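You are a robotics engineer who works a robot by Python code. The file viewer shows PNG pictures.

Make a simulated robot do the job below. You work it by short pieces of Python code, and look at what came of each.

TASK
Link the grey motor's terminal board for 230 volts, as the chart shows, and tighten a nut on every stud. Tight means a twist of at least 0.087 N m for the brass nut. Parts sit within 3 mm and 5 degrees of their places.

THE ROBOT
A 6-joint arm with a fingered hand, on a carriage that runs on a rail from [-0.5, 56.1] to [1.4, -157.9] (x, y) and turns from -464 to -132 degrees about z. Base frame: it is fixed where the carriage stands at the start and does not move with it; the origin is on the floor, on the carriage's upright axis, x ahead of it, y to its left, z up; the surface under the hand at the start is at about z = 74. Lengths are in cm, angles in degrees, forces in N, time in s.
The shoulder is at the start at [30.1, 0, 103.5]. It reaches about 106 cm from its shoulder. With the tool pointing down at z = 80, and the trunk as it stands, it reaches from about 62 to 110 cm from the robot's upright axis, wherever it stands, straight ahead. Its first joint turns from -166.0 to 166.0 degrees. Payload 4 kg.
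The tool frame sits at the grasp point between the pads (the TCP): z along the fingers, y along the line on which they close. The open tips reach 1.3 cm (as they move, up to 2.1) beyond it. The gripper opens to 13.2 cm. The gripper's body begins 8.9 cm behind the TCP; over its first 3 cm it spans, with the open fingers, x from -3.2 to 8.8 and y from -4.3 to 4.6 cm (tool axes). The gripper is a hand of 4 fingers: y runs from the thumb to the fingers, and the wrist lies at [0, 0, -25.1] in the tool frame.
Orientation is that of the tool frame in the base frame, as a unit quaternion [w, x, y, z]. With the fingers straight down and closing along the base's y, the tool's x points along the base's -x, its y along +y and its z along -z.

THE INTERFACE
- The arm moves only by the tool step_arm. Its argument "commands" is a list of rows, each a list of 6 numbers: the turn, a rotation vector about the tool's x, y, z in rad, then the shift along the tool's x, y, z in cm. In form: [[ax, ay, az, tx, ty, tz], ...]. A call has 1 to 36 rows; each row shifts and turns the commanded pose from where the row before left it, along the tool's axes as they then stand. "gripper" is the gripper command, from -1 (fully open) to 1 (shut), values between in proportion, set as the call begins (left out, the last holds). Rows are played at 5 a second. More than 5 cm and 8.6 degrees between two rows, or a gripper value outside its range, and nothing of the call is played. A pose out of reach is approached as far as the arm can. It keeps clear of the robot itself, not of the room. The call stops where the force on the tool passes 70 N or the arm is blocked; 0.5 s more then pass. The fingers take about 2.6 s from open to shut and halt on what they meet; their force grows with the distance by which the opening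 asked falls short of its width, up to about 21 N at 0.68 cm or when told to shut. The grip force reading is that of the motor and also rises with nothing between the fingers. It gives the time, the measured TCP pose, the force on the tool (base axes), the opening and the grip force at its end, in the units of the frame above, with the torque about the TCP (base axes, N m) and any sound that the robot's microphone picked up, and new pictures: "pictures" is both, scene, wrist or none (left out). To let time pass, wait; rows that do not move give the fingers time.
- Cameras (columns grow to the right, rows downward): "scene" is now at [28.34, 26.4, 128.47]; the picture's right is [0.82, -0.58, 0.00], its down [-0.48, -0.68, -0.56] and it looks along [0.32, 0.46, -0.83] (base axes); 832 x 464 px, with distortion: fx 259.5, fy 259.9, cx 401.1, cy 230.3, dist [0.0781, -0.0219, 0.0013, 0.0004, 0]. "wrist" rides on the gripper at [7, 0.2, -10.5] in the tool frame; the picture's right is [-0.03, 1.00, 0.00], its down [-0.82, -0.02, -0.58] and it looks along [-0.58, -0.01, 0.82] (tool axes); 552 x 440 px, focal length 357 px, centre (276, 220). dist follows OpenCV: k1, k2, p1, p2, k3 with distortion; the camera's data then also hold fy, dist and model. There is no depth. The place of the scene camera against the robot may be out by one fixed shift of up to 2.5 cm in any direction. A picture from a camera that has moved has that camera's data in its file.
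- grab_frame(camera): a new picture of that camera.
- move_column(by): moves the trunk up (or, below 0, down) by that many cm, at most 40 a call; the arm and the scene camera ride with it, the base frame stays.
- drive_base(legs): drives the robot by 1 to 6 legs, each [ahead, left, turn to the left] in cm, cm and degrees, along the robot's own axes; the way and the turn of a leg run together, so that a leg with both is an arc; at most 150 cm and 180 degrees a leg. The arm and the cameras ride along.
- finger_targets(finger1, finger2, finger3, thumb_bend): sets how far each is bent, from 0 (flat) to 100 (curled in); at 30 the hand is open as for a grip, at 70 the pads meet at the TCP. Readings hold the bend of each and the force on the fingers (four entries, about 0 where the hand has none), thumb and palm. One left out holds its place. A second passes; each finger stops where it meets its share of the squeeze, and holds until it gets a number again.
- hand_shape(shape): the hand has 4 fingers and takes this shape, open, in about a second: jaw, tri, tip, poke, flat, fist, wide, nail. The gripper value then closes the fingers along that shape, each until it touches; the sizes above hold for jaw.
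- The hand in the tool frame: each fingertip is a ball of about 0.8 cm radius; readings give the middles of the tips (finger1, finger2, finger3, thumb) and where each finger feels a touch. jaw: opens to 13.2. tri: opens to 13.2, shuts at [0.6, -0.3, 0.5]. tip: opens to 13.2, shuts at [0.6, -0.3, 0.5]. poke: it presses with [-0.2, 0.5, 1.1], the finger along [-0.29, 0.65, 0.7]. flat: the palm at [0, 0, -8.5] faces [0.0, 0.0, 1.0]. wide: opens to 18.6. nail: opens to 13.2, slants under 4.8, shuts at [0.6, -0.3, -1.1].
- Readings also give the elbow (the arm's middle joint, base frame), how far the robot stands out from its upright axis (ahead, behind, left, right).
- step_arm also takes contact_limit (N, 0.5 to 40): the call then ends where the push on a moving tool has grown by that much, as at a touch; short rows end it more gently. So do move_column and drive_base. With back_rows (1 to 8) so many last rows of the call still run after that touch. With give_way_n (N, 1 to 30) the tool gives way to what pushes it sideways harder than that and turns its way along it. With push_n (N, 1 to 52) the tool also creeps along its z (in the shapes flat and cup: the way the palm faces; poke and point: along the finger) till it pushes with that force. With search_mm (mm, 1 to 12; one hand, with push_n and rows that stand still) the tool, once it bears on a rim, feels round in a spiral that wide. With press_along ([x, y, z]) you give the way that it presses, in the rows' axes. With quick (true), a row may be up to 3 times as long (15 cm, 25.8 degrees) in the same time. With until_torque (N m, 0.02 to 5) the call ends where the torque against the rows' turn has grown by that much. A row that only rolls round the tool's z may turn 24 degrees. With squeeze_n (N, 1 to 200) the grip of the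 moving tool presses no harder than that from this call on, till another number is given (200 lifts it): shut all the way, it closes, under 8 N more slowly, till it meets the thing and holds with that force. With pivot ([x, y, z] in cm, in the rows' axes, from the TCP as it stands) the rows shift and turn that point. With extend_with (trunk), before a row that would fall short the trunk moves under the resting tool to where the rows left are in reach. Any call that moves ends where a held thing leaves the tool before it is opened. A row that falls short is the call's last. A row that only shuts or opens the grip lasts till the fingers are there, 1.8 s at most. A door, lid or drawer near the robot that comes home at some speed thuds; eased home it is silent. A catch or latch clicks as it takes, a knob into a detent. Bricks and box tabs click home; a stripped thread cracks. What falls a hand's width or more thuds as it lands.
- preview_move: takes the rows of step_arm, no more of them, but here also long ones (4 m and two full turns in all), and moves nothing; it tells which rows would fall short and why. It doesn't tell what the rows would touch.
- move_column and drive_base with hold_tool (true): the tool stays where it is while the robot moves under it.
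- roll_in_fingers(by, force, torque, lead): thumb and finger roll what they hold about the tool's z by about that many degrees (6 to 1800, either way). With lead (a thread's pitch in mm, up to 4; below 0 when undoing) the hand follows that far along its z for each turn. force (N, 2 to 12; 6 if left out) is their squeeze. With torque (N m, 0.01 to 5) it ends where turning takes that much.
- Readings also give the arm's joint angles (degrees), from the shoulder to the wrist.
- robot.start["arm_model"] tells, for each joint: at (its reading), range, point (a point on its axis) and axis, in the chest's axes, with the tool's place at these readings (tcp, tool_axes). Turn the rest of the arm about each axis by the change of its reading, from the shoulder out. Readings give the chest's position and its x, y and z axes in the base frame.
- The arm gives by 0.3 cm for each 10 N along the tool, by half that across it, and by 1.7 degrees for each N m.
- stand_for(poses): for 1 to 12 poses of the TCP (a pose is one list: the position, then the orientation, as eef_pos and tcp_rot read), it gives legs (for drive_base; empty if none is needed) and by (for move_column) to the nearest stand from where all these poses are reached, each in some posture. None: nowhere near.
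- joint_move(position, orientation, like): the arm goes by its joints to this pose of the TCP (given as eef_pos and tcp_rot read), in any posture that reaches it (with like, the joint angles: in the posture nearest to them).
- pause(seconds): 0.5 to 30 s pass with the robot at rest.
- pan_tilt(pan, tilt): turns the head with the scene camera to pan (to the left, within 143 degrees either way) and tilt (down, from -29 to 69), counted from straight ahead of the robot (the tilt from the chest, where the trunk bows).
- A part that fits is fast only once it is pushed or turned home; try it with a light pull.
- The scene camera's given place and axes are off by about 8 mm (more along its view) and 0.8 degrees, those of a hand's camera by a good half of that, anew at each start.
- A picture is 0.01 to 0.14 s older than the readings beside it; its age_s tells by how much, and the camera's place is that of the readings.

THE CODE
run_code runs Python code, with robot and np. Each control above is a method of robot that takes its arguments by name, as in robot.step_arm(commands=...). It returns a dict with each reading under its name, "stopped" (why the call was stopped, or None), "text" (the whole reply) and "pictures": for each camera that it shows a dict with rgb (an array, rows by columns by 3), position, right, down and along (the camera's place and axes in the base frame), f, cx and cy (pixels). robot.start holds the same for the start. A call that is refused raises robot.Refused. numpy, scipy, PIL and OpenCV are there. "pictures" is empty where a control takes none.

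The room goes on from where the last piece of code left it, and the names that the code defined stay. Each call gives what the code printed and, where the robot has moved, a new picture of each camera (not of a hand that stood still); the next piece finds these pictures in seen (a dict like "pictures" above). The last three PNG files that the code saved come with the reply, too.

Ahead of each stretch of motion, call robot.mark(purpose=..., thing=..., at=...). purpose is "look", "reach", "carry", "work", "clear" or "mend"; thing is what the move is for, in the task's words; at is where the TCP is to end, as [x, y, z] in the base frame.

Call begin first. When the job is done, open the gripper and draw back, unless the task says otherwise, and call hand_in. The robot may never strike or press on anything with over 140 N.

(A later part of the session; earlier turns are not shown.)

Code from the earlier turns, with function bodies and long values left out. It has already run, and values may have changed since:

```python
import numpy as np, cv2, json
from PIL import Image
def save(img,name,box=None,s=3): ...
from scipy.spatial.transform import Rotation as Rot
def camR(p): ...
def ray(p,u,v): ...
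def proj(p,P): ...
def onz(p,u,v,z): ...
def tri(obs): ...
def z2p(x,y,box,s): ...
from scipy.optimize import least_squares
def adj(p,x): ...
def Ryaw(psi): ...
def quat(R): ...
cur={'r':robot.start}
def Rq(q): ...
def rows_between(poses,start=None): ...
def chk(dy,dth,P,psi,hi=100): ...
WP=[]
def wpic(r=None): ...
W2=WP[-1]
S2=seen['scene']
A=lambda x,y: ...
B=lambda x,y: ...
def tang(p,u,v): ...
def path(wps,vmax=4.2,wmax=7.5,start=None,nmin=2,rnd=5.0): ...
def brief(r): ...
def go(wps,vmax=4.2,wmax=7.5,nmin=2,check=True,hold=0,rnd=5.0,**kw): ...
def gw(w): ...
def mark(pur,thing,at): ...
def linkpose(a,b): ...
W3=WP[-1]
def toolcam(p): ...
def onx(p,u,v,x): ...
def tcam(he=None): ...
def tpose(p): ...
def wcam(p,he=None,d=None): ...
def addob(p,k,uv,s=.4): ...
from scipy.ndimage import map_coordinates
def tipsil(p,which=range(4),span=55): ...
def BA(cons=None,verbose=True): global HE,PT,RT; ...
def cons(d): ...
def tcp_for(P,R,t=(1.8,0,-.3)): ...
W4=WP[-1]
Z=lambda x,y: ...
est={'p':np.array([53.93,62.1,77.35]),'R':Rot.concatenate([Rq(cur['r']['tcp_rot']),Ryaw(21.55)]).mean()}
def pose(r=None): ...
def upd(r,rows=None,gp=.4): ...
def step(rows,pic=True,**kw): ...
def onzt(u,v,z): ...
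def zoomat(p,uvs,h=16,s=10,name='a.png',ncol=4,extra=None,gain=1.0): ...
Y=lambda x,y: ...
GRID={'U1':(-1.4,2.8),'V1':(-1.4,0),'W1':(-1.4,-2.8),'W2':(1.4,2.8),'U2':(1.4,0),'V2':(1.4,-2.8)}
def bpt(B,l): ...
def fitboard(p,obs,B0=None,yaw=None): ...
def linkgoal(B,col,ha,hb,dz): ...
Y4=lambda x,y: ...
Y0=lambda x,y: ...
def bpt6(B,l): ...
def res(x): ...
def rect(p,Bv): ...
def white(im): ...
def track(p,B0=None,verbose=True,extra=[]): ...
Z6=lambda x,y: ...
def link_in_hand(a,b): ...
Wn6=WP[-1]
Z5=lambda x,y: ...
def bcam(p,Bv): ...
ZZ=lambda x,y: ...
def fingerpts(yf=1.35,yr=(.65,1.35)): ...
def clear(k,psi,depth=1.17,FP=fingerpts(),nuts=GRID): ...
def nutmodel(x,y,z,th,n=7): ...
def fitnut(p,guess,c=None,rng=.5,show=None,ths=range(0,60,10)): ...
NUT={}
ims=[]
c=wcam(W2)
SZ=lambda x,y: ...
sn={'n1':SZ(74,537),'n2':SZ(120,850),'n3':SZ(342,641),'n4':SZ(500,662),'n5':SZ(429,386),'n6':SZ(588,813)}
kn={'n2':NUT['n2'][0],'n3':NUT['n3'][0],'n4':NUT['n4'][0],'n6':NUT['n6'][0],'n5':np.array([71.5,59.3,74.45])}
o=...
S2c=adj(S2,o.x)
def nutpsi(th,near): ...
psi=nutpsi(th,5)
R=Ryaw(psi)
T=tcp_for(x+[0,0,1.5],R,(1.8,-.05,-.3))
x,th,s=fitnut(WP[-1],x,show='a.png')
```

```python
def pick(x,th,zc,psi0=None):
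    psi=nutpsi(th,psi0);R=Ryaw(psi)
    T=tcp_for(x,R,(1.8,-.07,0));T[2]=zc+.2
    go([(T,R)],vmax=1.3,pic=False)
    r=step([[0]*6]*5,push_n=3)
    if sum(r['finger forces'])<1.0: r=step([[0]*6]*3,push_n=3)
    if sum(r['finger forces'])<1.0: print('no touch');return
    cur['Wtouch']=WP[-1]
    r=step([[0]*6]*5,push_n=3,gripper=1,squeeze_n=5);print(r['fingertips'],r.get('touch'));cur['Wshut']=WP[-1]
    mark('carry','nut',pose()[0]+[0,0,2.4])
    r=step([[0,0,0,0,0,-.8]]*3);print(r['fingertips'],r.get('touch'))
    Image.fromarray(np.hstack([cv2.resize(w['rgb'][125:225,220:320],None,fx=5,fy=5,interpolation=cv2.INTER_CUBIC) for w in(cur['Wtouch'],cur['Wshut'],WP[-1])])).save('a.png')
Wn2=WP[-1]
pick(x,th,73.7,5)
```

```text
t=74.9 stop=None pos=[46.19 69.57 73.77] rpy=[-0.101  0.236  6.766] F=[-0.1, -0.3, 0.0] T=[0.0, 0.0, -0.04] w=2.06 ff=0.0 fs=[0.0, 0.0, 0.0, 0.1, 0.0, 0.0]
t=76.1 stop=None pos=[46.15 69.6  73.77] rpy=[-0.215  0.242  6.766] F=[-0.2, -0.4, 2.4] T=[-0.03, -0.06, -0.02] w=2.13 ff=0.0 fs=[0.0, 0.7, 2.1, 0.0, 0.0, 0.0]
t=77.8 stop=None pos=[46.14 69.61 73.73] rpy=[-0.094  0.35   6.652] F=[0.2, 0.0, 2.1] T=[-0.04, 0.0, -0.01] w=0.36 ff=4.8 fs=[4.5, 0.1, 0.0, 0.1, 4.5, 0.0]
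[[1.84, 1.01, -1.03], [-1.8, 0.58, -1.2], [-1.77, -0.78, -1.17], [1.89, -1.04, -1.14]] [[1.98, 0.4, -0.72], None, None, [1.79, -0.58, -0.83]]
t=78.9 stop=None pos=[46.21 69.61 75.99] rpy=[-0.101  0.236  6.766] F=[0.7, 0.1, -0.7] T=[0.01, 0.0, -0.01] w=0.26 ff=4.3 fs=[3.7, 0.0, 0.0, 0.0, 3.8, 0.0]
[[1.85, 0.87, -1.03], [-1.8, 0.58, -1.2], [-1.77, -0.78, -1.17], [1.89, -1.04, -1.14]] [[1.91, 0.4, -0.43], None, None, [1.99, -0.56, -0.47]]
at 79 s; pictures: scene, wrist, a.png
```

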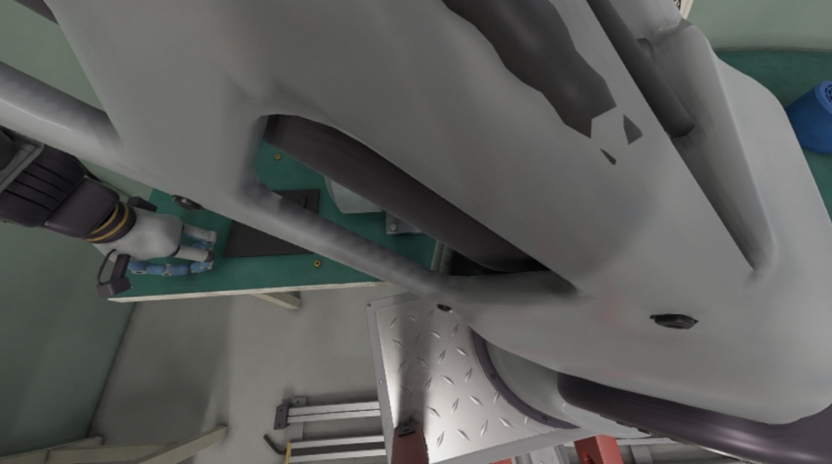

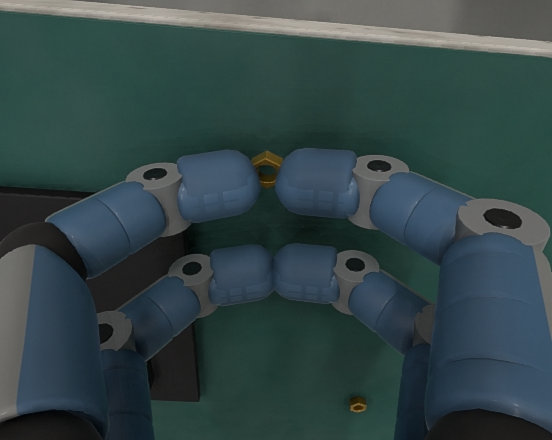

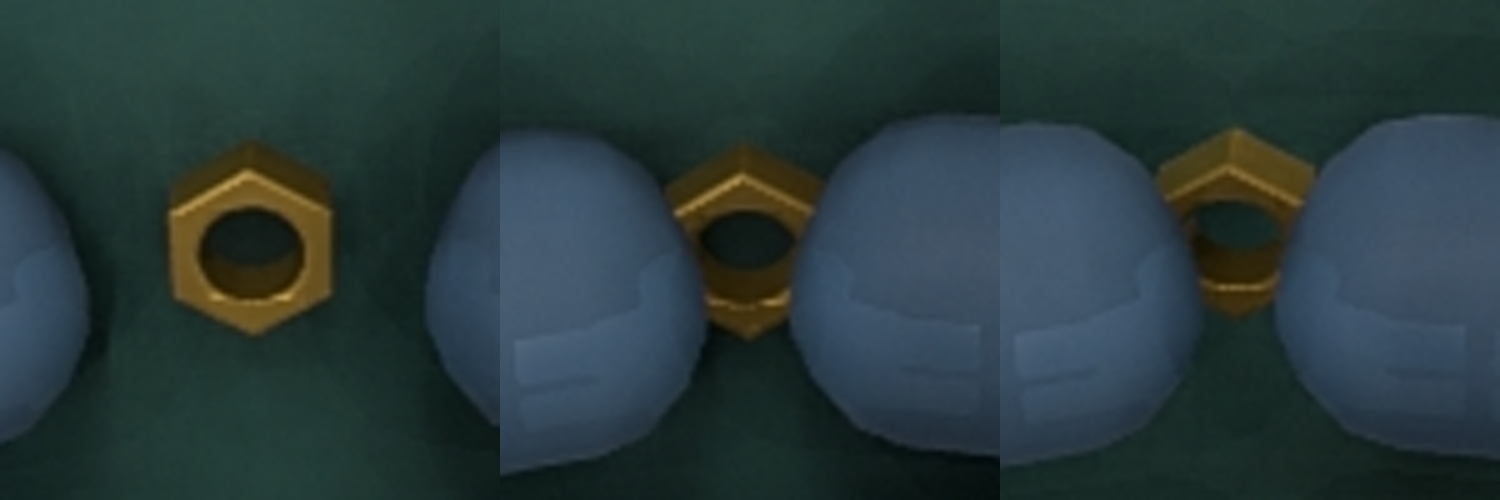

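```python
def avgpic(n=4):
    ims=[WP[-1]['rgb'].astype(float)]+[robot.grab_frame(camera='wrist')['pictures']['wrist']['rgb'].astype(float) for _ in range(n)]
    return np.mean(ims,0).astype(np.uint8)
def bigz(im,box=(240,140,296,196),s=20,g=1.6):
    x0,y0,x1,y1=box;return np.clip(cv2.resize(im[y0:y1,x0:x1],None,fx=s,fy=s,interpolation=cv2.INTER_CUBIC)*g,0,255).astype(np.uint8)
Image.fromarray(bigz(WP[-1]['rgb'])).save('a.png');Image.fromarray(bigz(cur['Wtouch']['rgb'])).save('b.png')
```

```text
at 79 s; pictures: a.png, b.png
```

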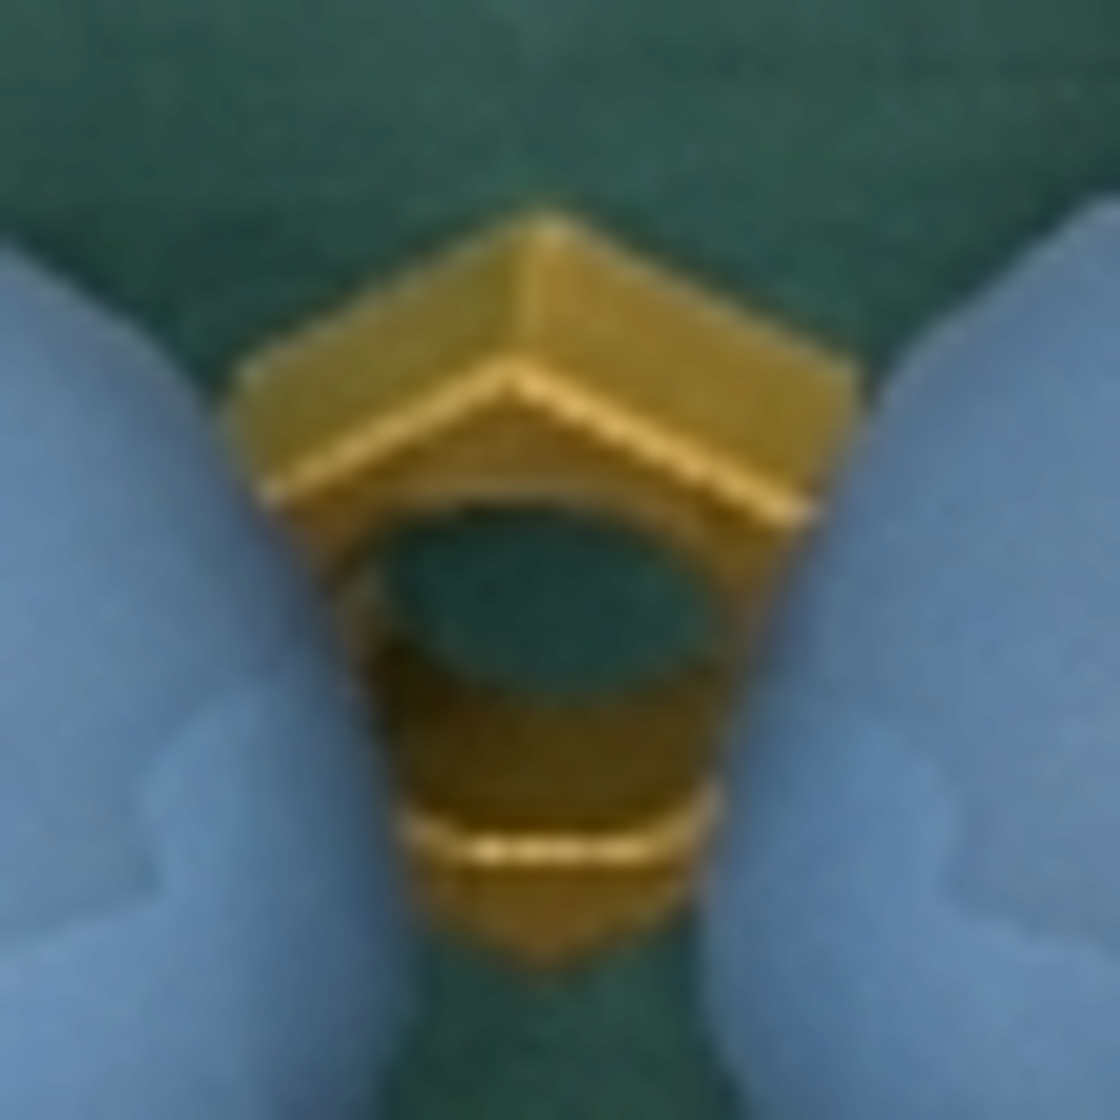

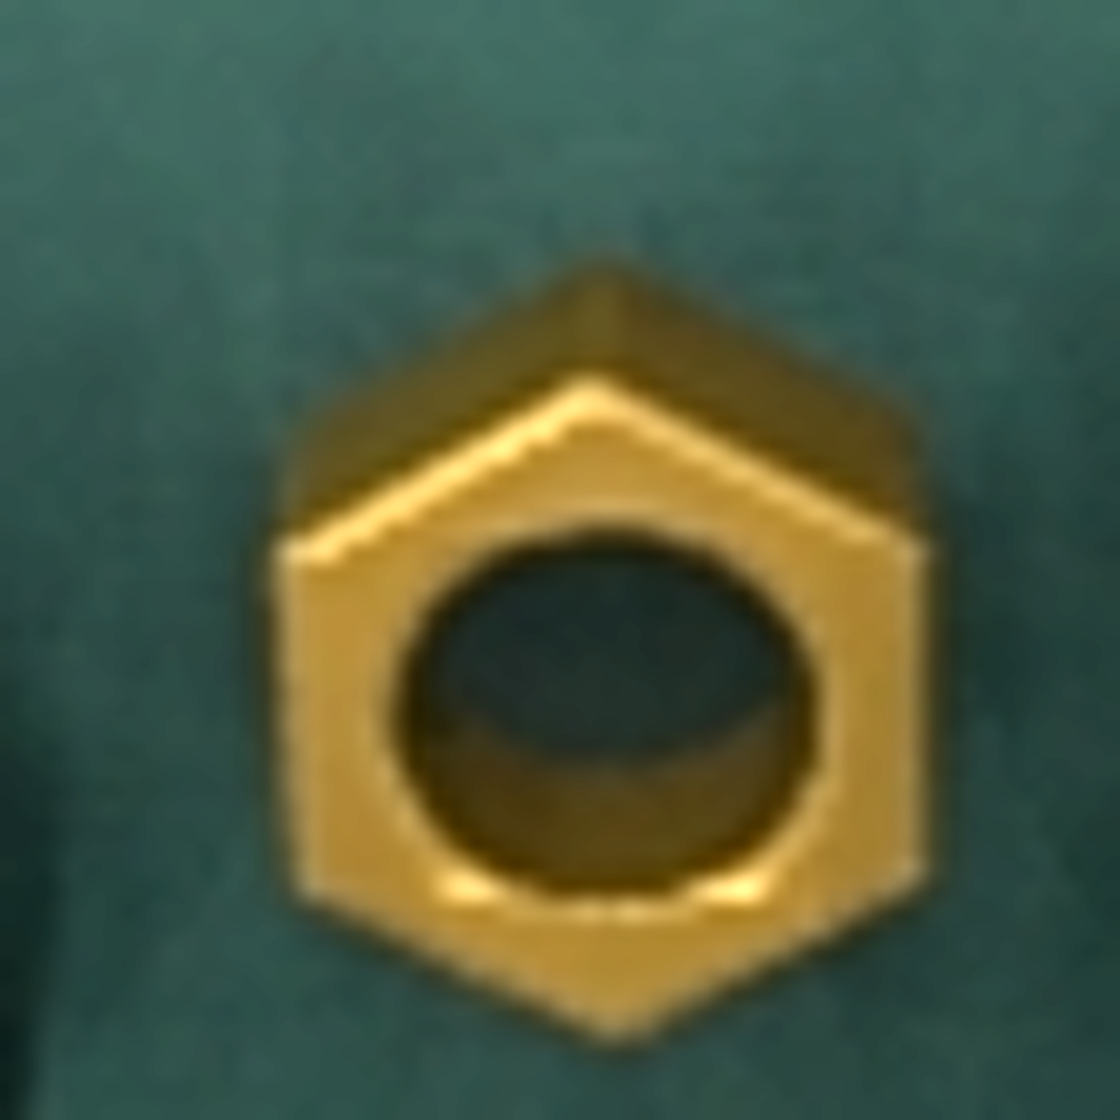

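```python
BZ=lambda x,y:np.array(z2p(x,y,(240,140),20))
ANG={'F':0,'FR':60,'RR':120,'Rr':180,'RL':240,'FL':300}
def npts(x,l): return x[:3]+Rot.from_euler('xyz',x[3:6],degrees=True).apply(l)
def vtx(n,top,h,rv=.577): a=np.radians(ANG[n]);return np.array([rv*np.cos(a),rv*np.sin(a),-h if top else 0])
c=tcam()
fl={('F',1):(592,380),('FR',1):(930,545),('RR',1):(930,880),('Rr',1):(612,1052),('RL',1):(295,892),('FL',1):(275,552),('F',0):(603,252),('FR',0):(918,425),('FL',0):(292,432)}
o=least_squares(lambda x:np.concatenate([proj(c,npts(np.r_[x[0],x[1],-.25,0,0,x[2]],vtx(*k,x[3],x[4])))[0]-BZ(*v) for k,v in fl.items()]),[1.8,0,0,.5,.577]);print(o.x,o.fun.std())
NH,NR=o.x[3:5];xf=np.r_[o.x[:2],-.25,0,0,o.x[2]]
for rr in(.26,.28,.3):print(rr,(proj(c,npts(xf,[[rr,0,-NH],[-rr,0,0],[-rr,0,-NH]]))-[239.5,139.5])*20)
def fitheld(pts,lines={},see=None,z0=-.1,zs=.1):
    def res(x):
        r=[proj(c,npts(x,vtx(*k,NH,NR)))[0]-BZ(*v) for k,v in pts.items()]
        for (a,b,t),v in lines.items():
            A_,B_=proj(c,npts(x,[vtx(a,t,NH,NR),vtx(b,t,NH,NR)]));d=(B_-A_)/np.linalg.norm(B_-A_);e=BZ(*v)-A_;r.append([d[0]*e[1]-d[1]*e[0]])
        if see:
            r.append([proj(c,npts(x,[.285,0,-NH]))[0][1]-BZ(0,see[0])[1],proj(c,npts(x,[-.285,0,0]))[0][1]-BZ(0,see[1])[1]])
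        r.append([(x[2]-z0)/zs*.3]);return np.concatenate(r)
    o=least_squares(res,[1.8,0,z0,0,0,0]);print('held',o.x,'rms',o.fun.std().round(2),'sd',.3*np.sqrt(np.diag(np.linalg.inv(o.jac.T@o.jac))));return o.x
xh=fitheld({('F',1):(512,365),('Rr',1):(545,988),('F',0):(543,203),('FR',0):(860,372),('FL',0):(232,378)},{('F','FL',1):(270,497),('F','FR',1):(800,520)},see=(505,700),zs=.3)
```

```text
[ 1.799 -0.021  0.98   0.447  0.584] 0.17480647190866055
0.26 [[601.862 572.384]
 [615.035 735.112]
 [610.545 868.406]]
0.28 [[601.518 560.679]
 [615.345 745.971]
 [610.87  879.48 ]]
0.3 [[601.174 548.949]
 [615.655 756.808]
 [611.194 890.532]]
held [ 1.837 -0.113 -0.126 -3.852  4.466  0.198] rms 0.48 sd [0.042 0.008 0.083 0.969 0.749 0.593]
at 79 s; pictures: none, as the robot has not moved
```

```python
def fitheld(pts,lines={},see=None,z0=-.12,zs=.1):
    c=tcam()
    def res(x):
        r=[proj(c,npts(x,vtx(*k,NH,NR)))[0]-BZ(*v) for k,v in pts.items()]
        for (a,b,t),v in lines.items():
            A_,B_=proj(c,npts(x,[vtx(a,t,NH,NR),vtx(b,t,NH,NR)]));d=(B_-A_)/np.linalg.norm(B_-A_);e=BZ(*v)-A_;r.append([d[0]*e[1]-d[1]*e[0]])
        if see:
            r.append([proj(c,npts(x,[.31,0,-NH]))[0][1]-BZ(0,see[0])[1],proj(c,npts(x,[-.32,0,0]))[0][1]-BZ(0,see[1])[1]])
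        r.append([(x[2]-z0)/zs*.3]);return np.concatenate(r)
    o=least_squares(res,[1.8,0,z0,0,0,0]);print('held',o.x,'rms',o.fun.std().round(2));return o.x
xh=fitheld({('F',1):(512,365),('Rr',1):(545,988),('F',0):(543,203),('FR',0):(860,372),('FL',0):(232,378)},{('F','FL',1):(270,497),('F','FR',1):(800,520)},see=(505,700))
def nutgoal(Bv,k,psi,xh,dz,comp=.8):
    R=Ryaw(psi)*Rot.from_euler('xyz',[xh[3]*comp,xh[4]*comp,0],degrees=True).inv()
    return tcp_for(bpt6(Bv,GRID[k])[0]+[0,0,dz],R,xh[:3]),R
BW=np.array([60.93,26.6,97.41,.4,0,-.1])
T,R=nutgoal(BW,'W2',40,xh,.9);p0,R0=pose()
mark('carry','nut',T-[0,0,1])
r=go([([p0[0]+2,p0[1]-3,90],Ryaw(14)),([58,45,103],Ryaw(32)),(T+[0,0,3.5],R),(T,R)],hold=2,vmax=3.8)
Bn=track(WP[-1]);Image.fromarray(bigz(WP[-1]['rgb'])).save('a.png')
print(nutgoal(Bn,'W2',40,xh,.9)[0]-pose()[0])
```

```text
held [ 1.856 -0.112 -0.144 -3.759  6.066  0.222] rms 0.32
t=83.0 stop=None pos=[63.72 30.7  98.15] rpy=[-2.945 -5.027 40.301] F=[0.3, 0.5, 0.2] T=[0.0, -0.02, 0.02] w=0.25 ff=4.6 fs=[4.2, 0.0, 0.1, 0.1, 4.1, 0.0]
board [60.94  26.708 97.495  0.462 -0.169 -0.064] n 5 rms 0.16
[-0.015  0.107  0.144]
at 83 s; pictures: scene, wrist, a.png
```

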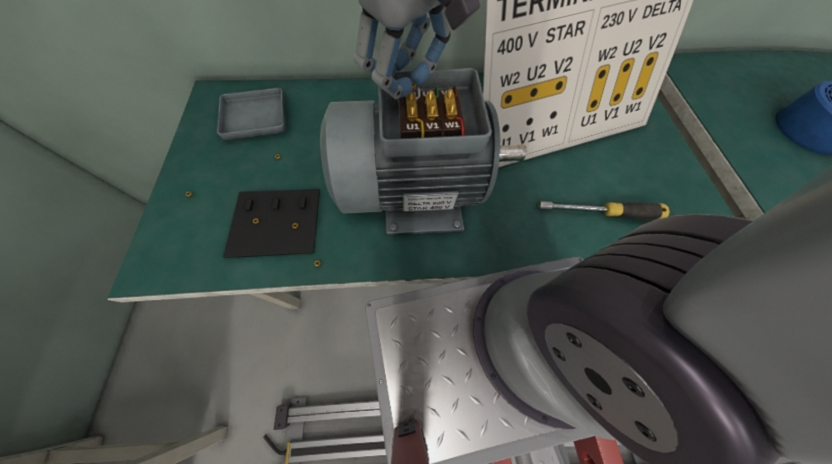

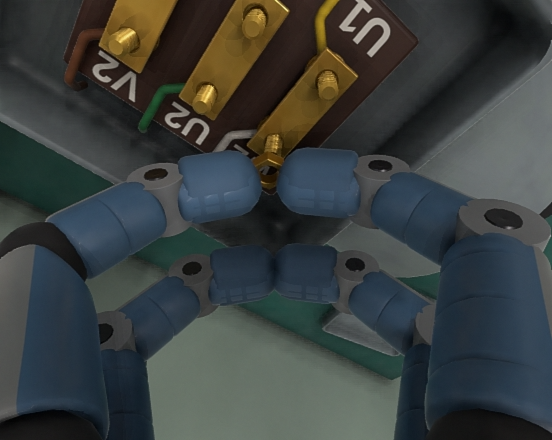

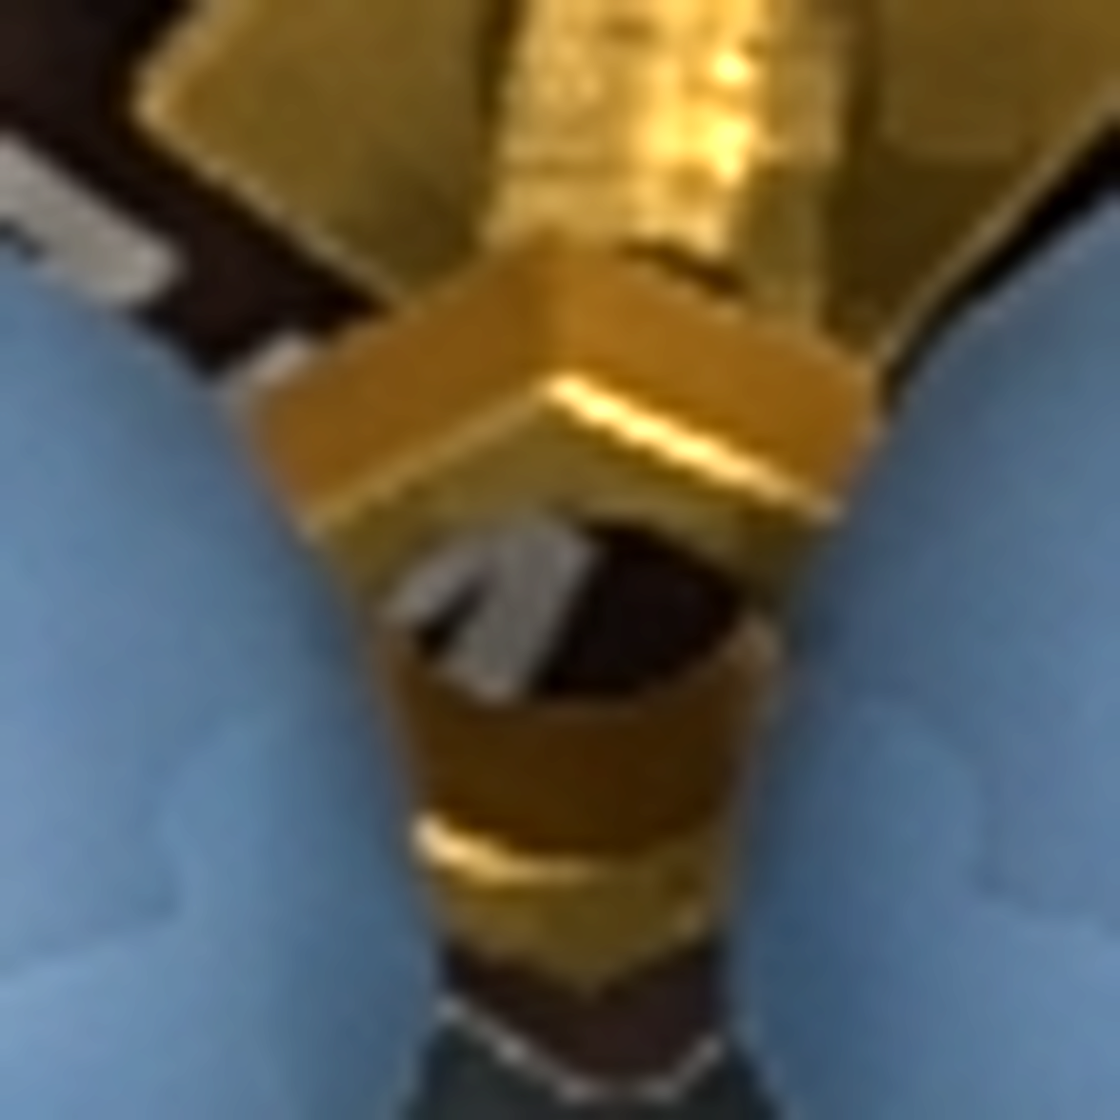

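```python
xh=fitheld({('F',1):(555,378),('Rr',1):(588,1000),('F',0):(560,228),('FR',0):(875,372),('FL',0):(245,405)},{('F','FL',1):(315,527),('F','FR',1):(825,505)},see=(520,705))
pr=proj(wcam(WP[-1]),bpt6(Bn,[GRID[k] for k in('U1','V1','U2','V2','W2')]));zoomat(WP[-1],pr,h=16,s=10,name='b.png',ncol=5,gain=1.3)
T,R=nutgoal(Bn,'W2',40,xh,.22)
r=go([(T,R)],vmax=.6,hold=2)
Bn=track(WP[-1]);Image.fromarray(bigz(WP[-1]['rgb'])).save('a.png')
print(nutgoal(Bn,'W2',40,xh,.22)[0]-pose()[0])
```

```text
held [ 1.818 -0.09  -0.114  2.123  6.486  0.292] rms 0.25
t=84.1 stop=None pos=[63.7  30.77 97.77] rpy=[ 1.597 -5.335 39.951] F=[0.0, 1.1, 0.1] T=[-0.04, -0.01, 0.02] w=0.25 ff=4.8 fs=[4.3, 0.0, 0.0, 0.0, 4.2, 0.0]
board [60.92  26.693 97.478  0.456 -0.139 -0.033] n 5 rms 0.16
[-0.038 -0.02  -0.019]
at 84 s; pictures: scene, wrist, b.png, a.png
```

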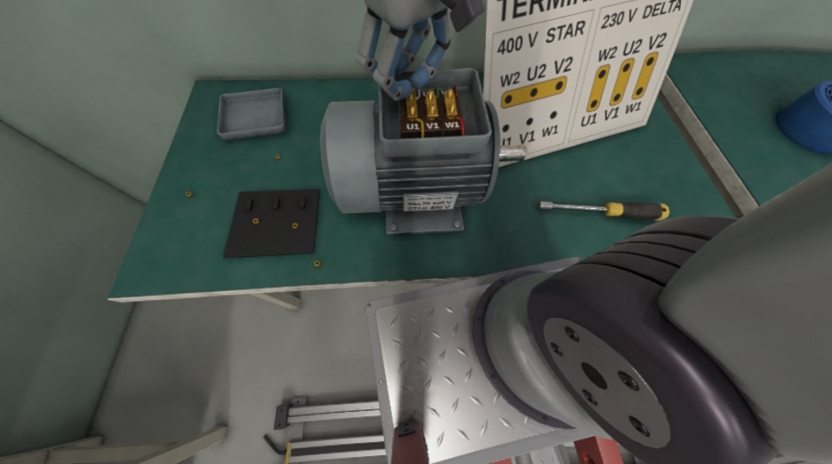

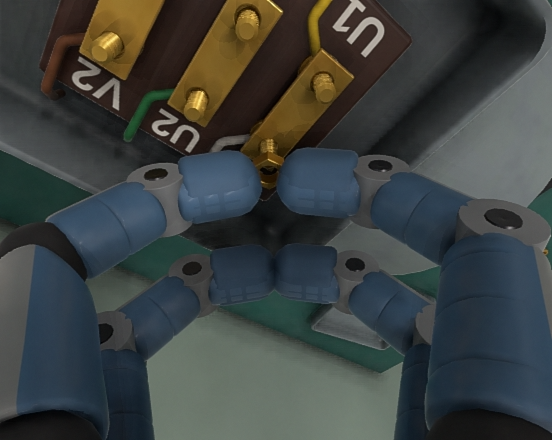

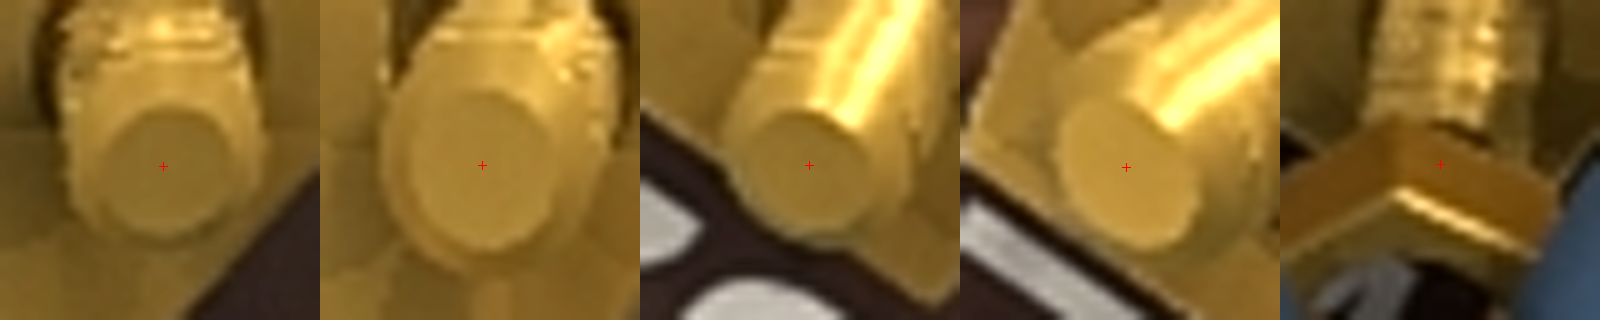

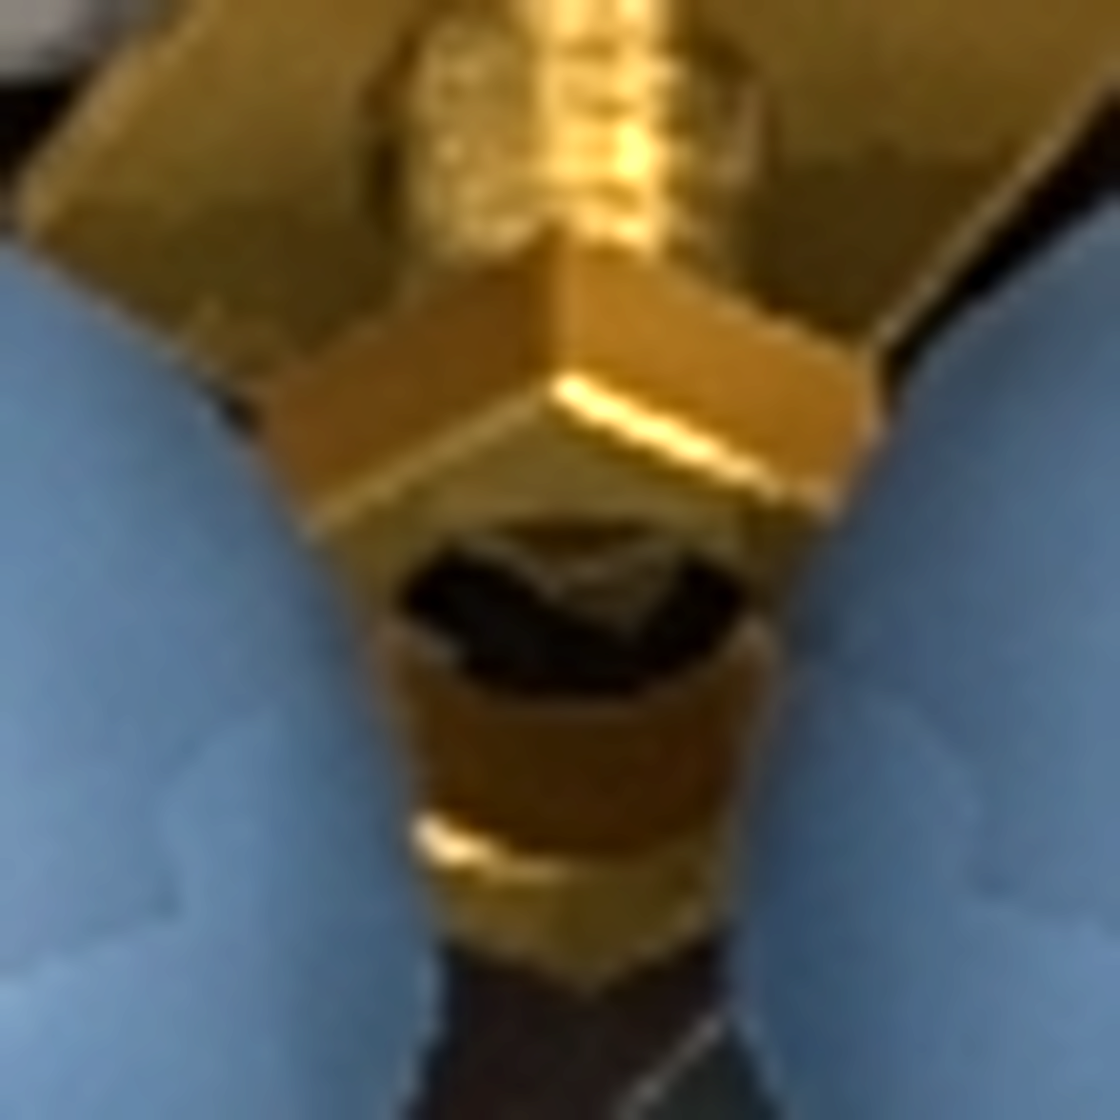

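```python
def rel(p,Bv,k,xh):
    t,R=p['tp'];n=t+R.apply(xh[:3]);d=n-bpt6(Bv,GRID[k])[0];print('nut bottom rel. stud top',d,'stud in tool',R.inv().apply(bpt6(Bv,GRID[k])[0]-t));return d
T,R=nutgoal(Bn,'W2',40,xh,.1)
mark('work','nut',T-[0,0,1.2])
r=step(rows_between([(T,R)])+[[0]*6]*6,push_n=2);print(r['mean force'],r['fingertips'],r.get('touch'))
Bn=track(WP[-1]);rel(WP[-1],Bn,'W2',xh);Image.fromarray(bigz(WP[-1]['rgb'])).save('a.png')
```

```text
t=85.8 stop=None pos=[63.56 30.84 97.12] rpy=[ 1.495 -5.296 39.848] F=[0.4, -0.1, 0.8] T=[-0.01, -0.02, 0.0] w=0.25 ff=5.4 fs=[4.3, 0.1, 0.0, 0.0, 4.1, 0.0]
[0.14, -0.21, -0.28] [[1.9, 1.02, -1.14], [-1.8, 0.58, -1.2], [-1.77, -0.78, -1.17], [1.89, -1.04, -1.14]] [[1.87, 0.45, -0.37], None, None, [1.88, -0.61, -0.39]]
board [60.84  26.753 97.367  0.41  -0.164 -0.009] n 5 rms 0.17
nut bottom rel. stud top [ 0.002  0.039 -0.294] stud in tool [ 1.818 -0.11  -0.409]
at 86 s; pictures: scene, wrist, a.png
```

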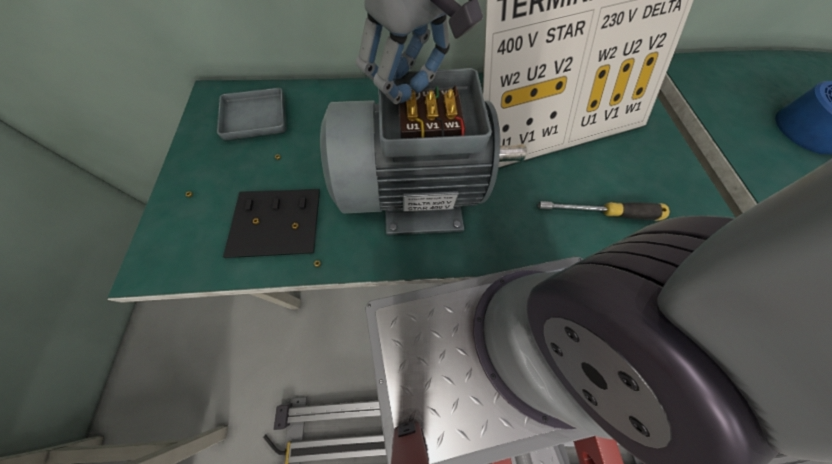

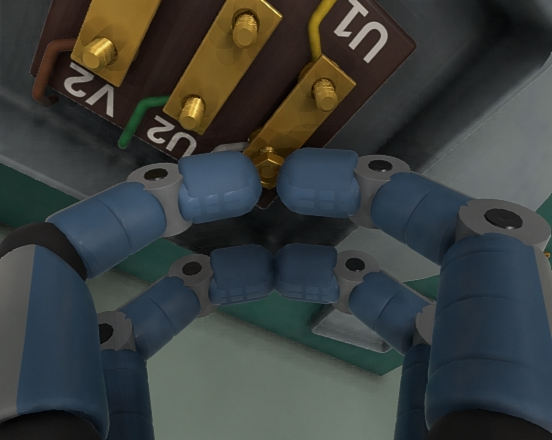

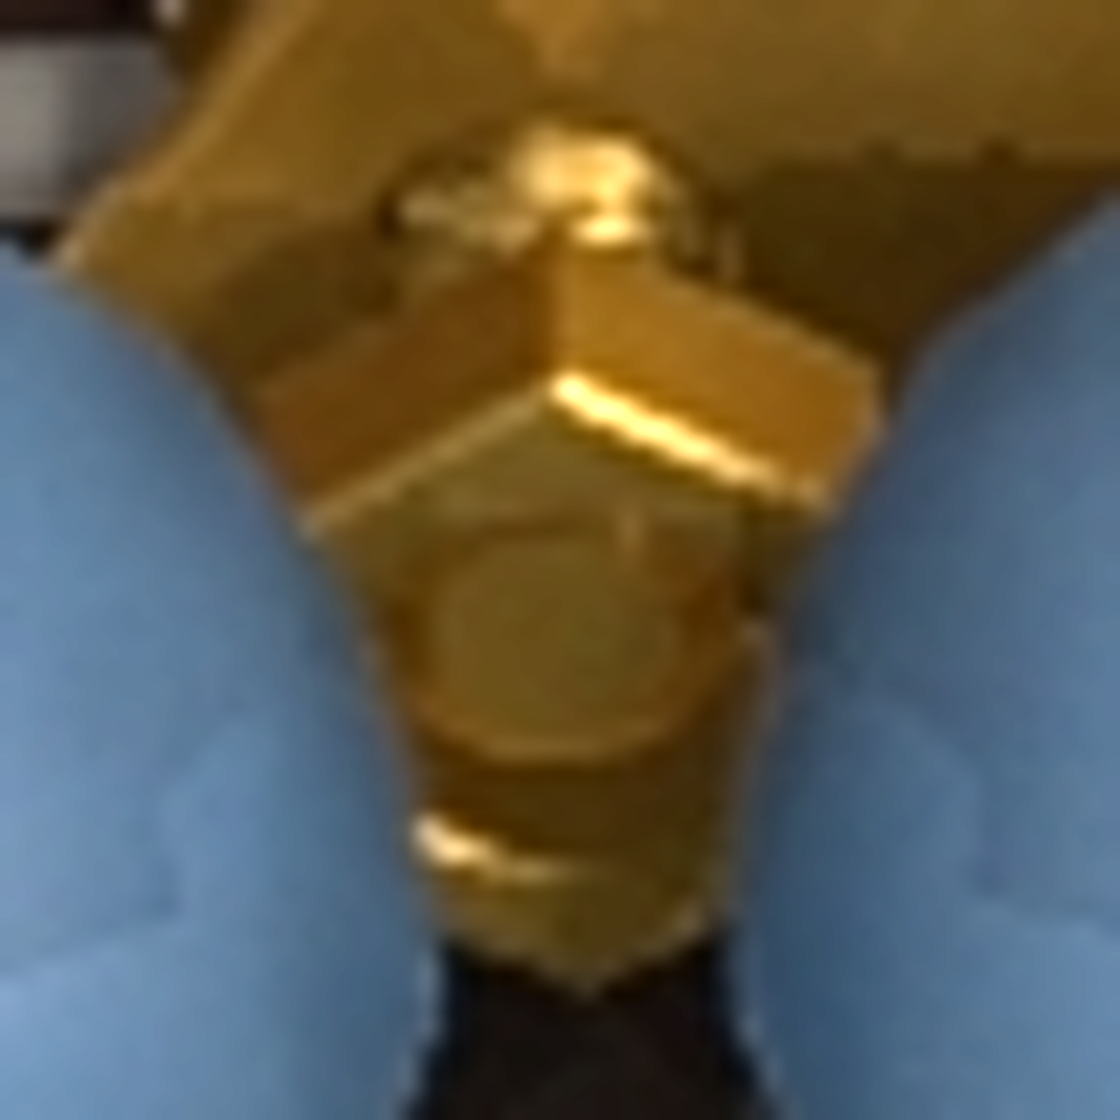

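```python
r=step([[0]*6]*4,push_n=2);print(r['mean force'],r['fingertips'],r.get('touch'))
Bn=track(WP[-1]);rel(WP[-1],Bn,'W2',xh);Image.fromarray(bigz(WP[-1]['rgb'])).save('a.png')
```

```text
t=86.8 stop=None pos=[63.59 30.88 97.03] rpy=[ 1.603 -5.335 39.843] F=[0.0, 0.9, 0.6] T=[0.03, -0.01, 0.02] w=0.26 ff=5.2 fs=[4.3, 0.0, 0.0, 0.0, 4.8, 0.1]
[0.0, -0.24, 0.28] [[1.9, 1.02, -1.14], [-1.8, 0.58, -1.2], [-1.77, -0.78, -1.17], [1.89, -1.04, -1.14]] [[2.0, 0.45, -0.35], None, None, [1.94, -0.58, -0.4]]
board [60.845 26.799 97.569  0.409 -0.154 -0.021] n 5 rms 0.15
nut bottom rel. stud top [ 0.008  0.009 -0.533] stud in tool [ 1.782 -0.076 -0.646]
at 87 s; pictures: scene, wrist, a.png
```

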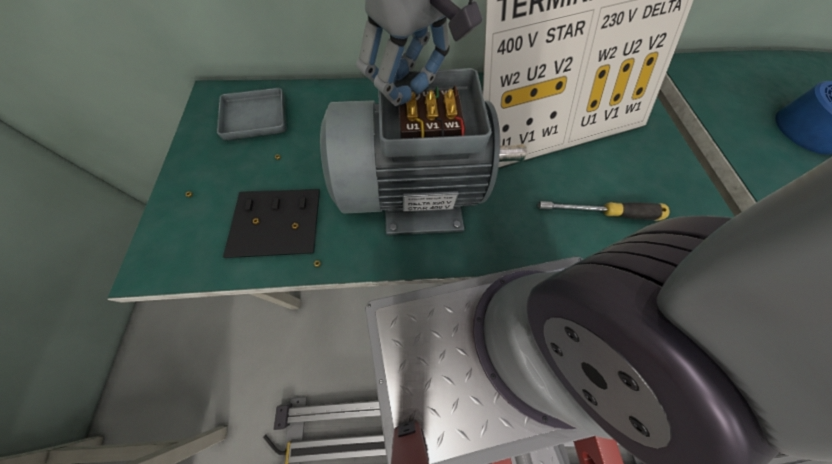

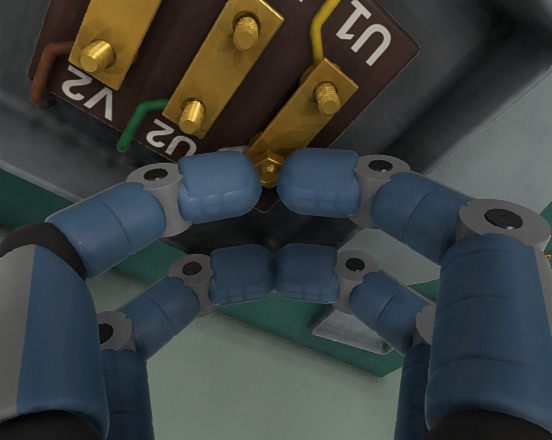

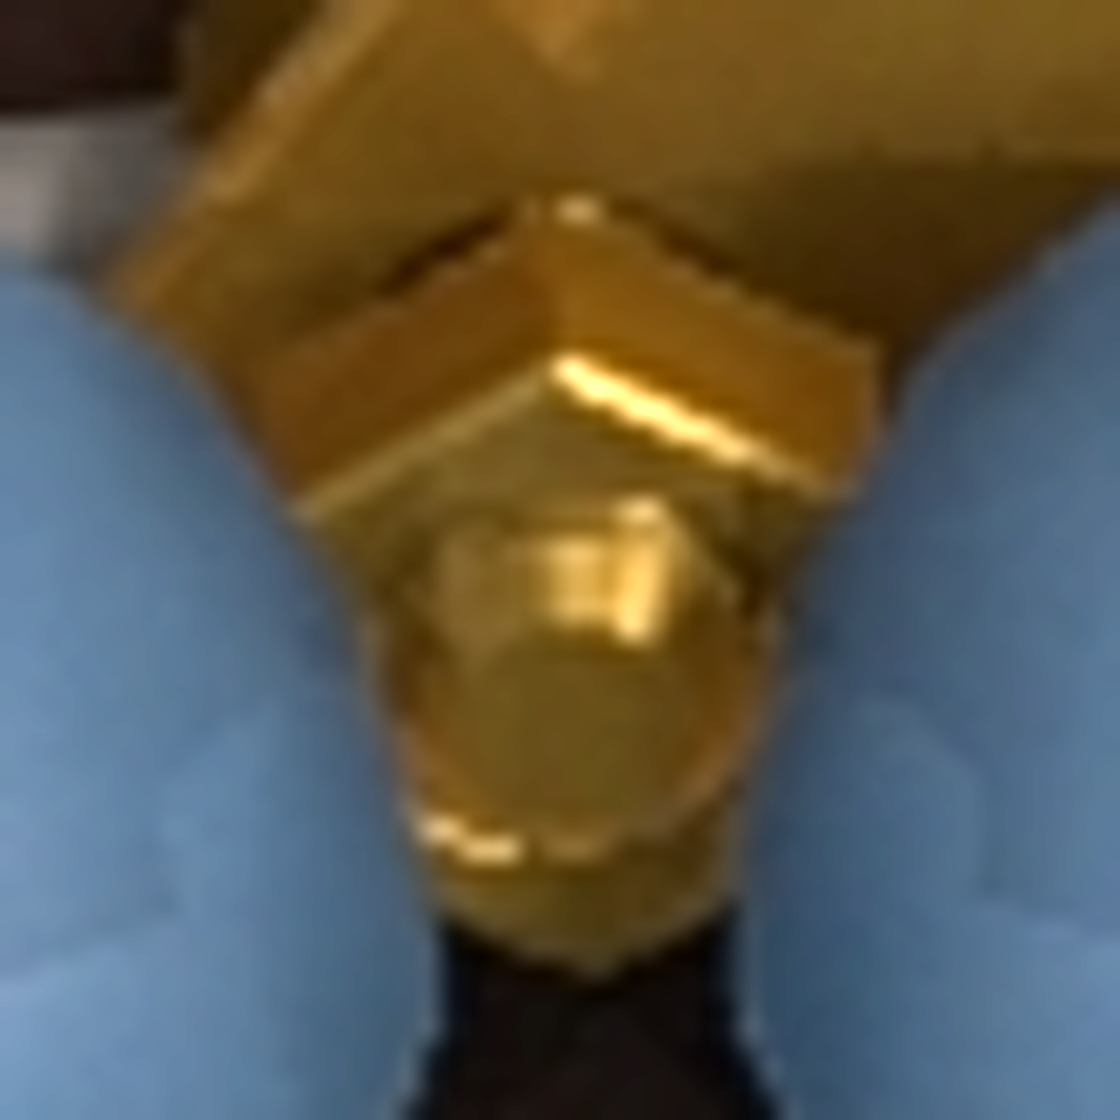

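```python
p,R=pose();R2=Ryaw(40);dr=(R.inv()*R2).as_rotvec()/3
r=step([[*dr,0,0,0]]*3+[[0]*6]*4,push_n=2,pivot=[1.83,-.09,-.4]);print(r['mean force'],r['fingertips'],r.get('touch'))
est['R']=Rot.concatenate([R2,R2,Rq(r['tcp_rot'])]).mean();est['p']=np.array(r['eef_pos']);WP[-1]['tp']=pose()
Bn=track(WP[-1]);rel(WP[-1],Bn,'W2',xh);Image.fromarray(bigz(WP[-1]['rgb'])).save('a.png')
```

```text
t=88.4 stop=None pos=[63.69 30.79 96.79] rpy=[ 0.039  0.108 39.986] F=[0.7, 0.6, 0.7] T=[0.01, 0.02, 0.02] w=0.29 ff=5.4 fs=[4.6, 0.1, 0.0, 0.0, 4.8, 0.1]
[0.95, -0.26, 1.56] [[1.9, 1.02, -1.14], [-1.8, 0.58, -1.2], [-1.77, -0.78, -1.17], [1.89, -1.04, -1.14]] [[2.08, 0.37, -0.42], None, None, [1.92, -0.5, -0.47]]
board [60.998 26.736 97.462  0.417 -0.072 -0.095] n 4 rms 0.1
nut bottom rel. stud top [-0.023  0.007 -0.556] stud in tool [ 1.805 -0.11  -0.67 ]
at 88 s; pictures: scene, wrist, a.png
```

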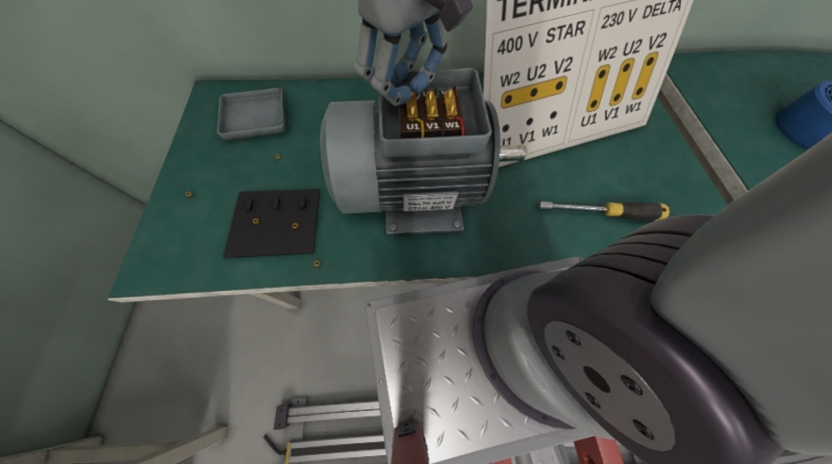

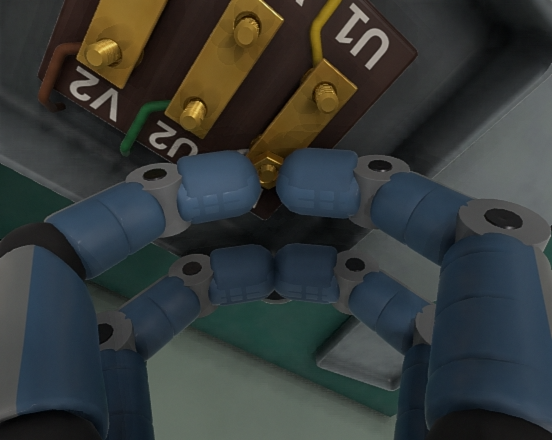

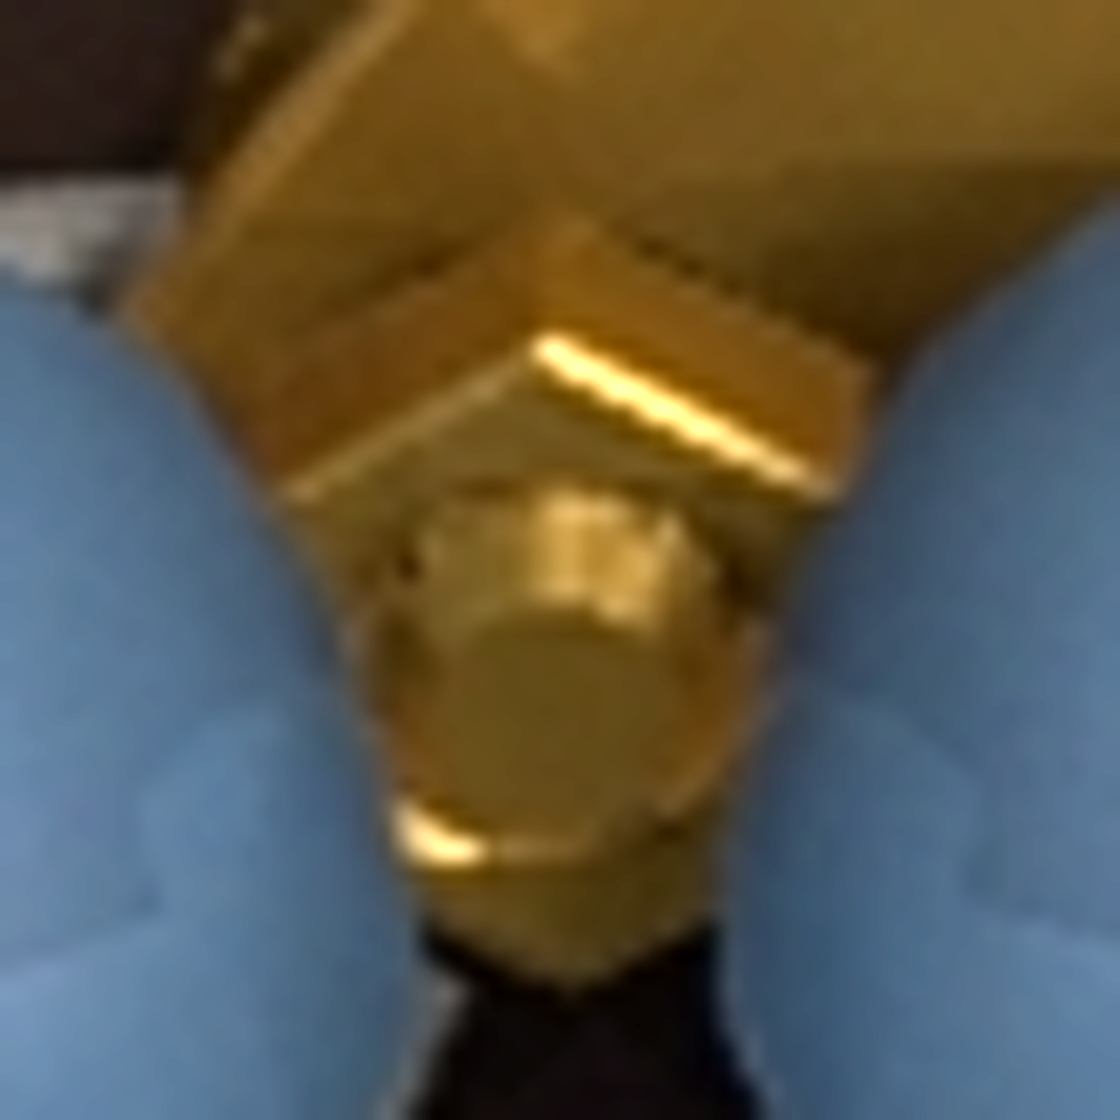

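```python
def roll(**kw):
    r=robot.roll_in_fingers(**kw);cur['r']=r;est['p']=np.array(r['eef_pos'])
    Rm=Rq(r['tcp_rot'])
    if (est['R'].inv()*Rm).magnitude()>np.radians(.8):est['R']=Rm
    brief(r);p=wpic(r);p['tp']=pose()
    print([l for l in r['text'].split('\n') if not any(l.startswith(k) for k in('clock','eef','tcp_rot','wrist_','grip_w','finger_force','shape','finger forces','elbow','joints allow','trunk','robot x','stands','chest','head'))]);return r
r=roll(by=90,force=5,lead=1.0)
Bn=track(WP[-1]);rel(WP[-1],Bn,'W2',xh);Image.fromarray(bigz(WP[-1]['rgb'])).save('a.png')
```

```text
t=97.8 stop=the grip shut on nothing pos=[63.78 30.29 96.87] rpy=[-0.204  0.155 21.563] F=[1.2, -3.2, 1.4] T=[0.02, 0.03, 0.05] w=0.07 ff=5.0 fs=[1.9, 0.0, 0.0, 0.0, 4.9, 0.0]
['mean force: [1.8, -3.32, -0.22]', 'bend: [78.0, 76.0, 75.0, 58.0]', 'fingertips: [[1.77, 0.26, -1.29], [-1.77, 0.53, -1.11], [-1.77, -0.62, -1.14], [1.9, -1.22, -0.97]]', 'touch: [[1.85, -0.08, -0.62], -, -, [1.66, -0.75, -0.31]]', 'joint angles: [-15.2, 5.6, 0.0, 128.6, -0.1, 46.1, -86.3]', 'fingers rolled: 20.0', 'strokes: 1', 'stopped: the grip shut on nothing']
board [60.956 26.659 97.414  0.438 -0.002 -0.108] n 3 rms 0.09
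nut bottom rel. stud top [-0.212  0.069 -0.427] stud in tool [ 1.648 -0.233 -0.541]
at 98 s; pictures: scene, wrist, a.png
```

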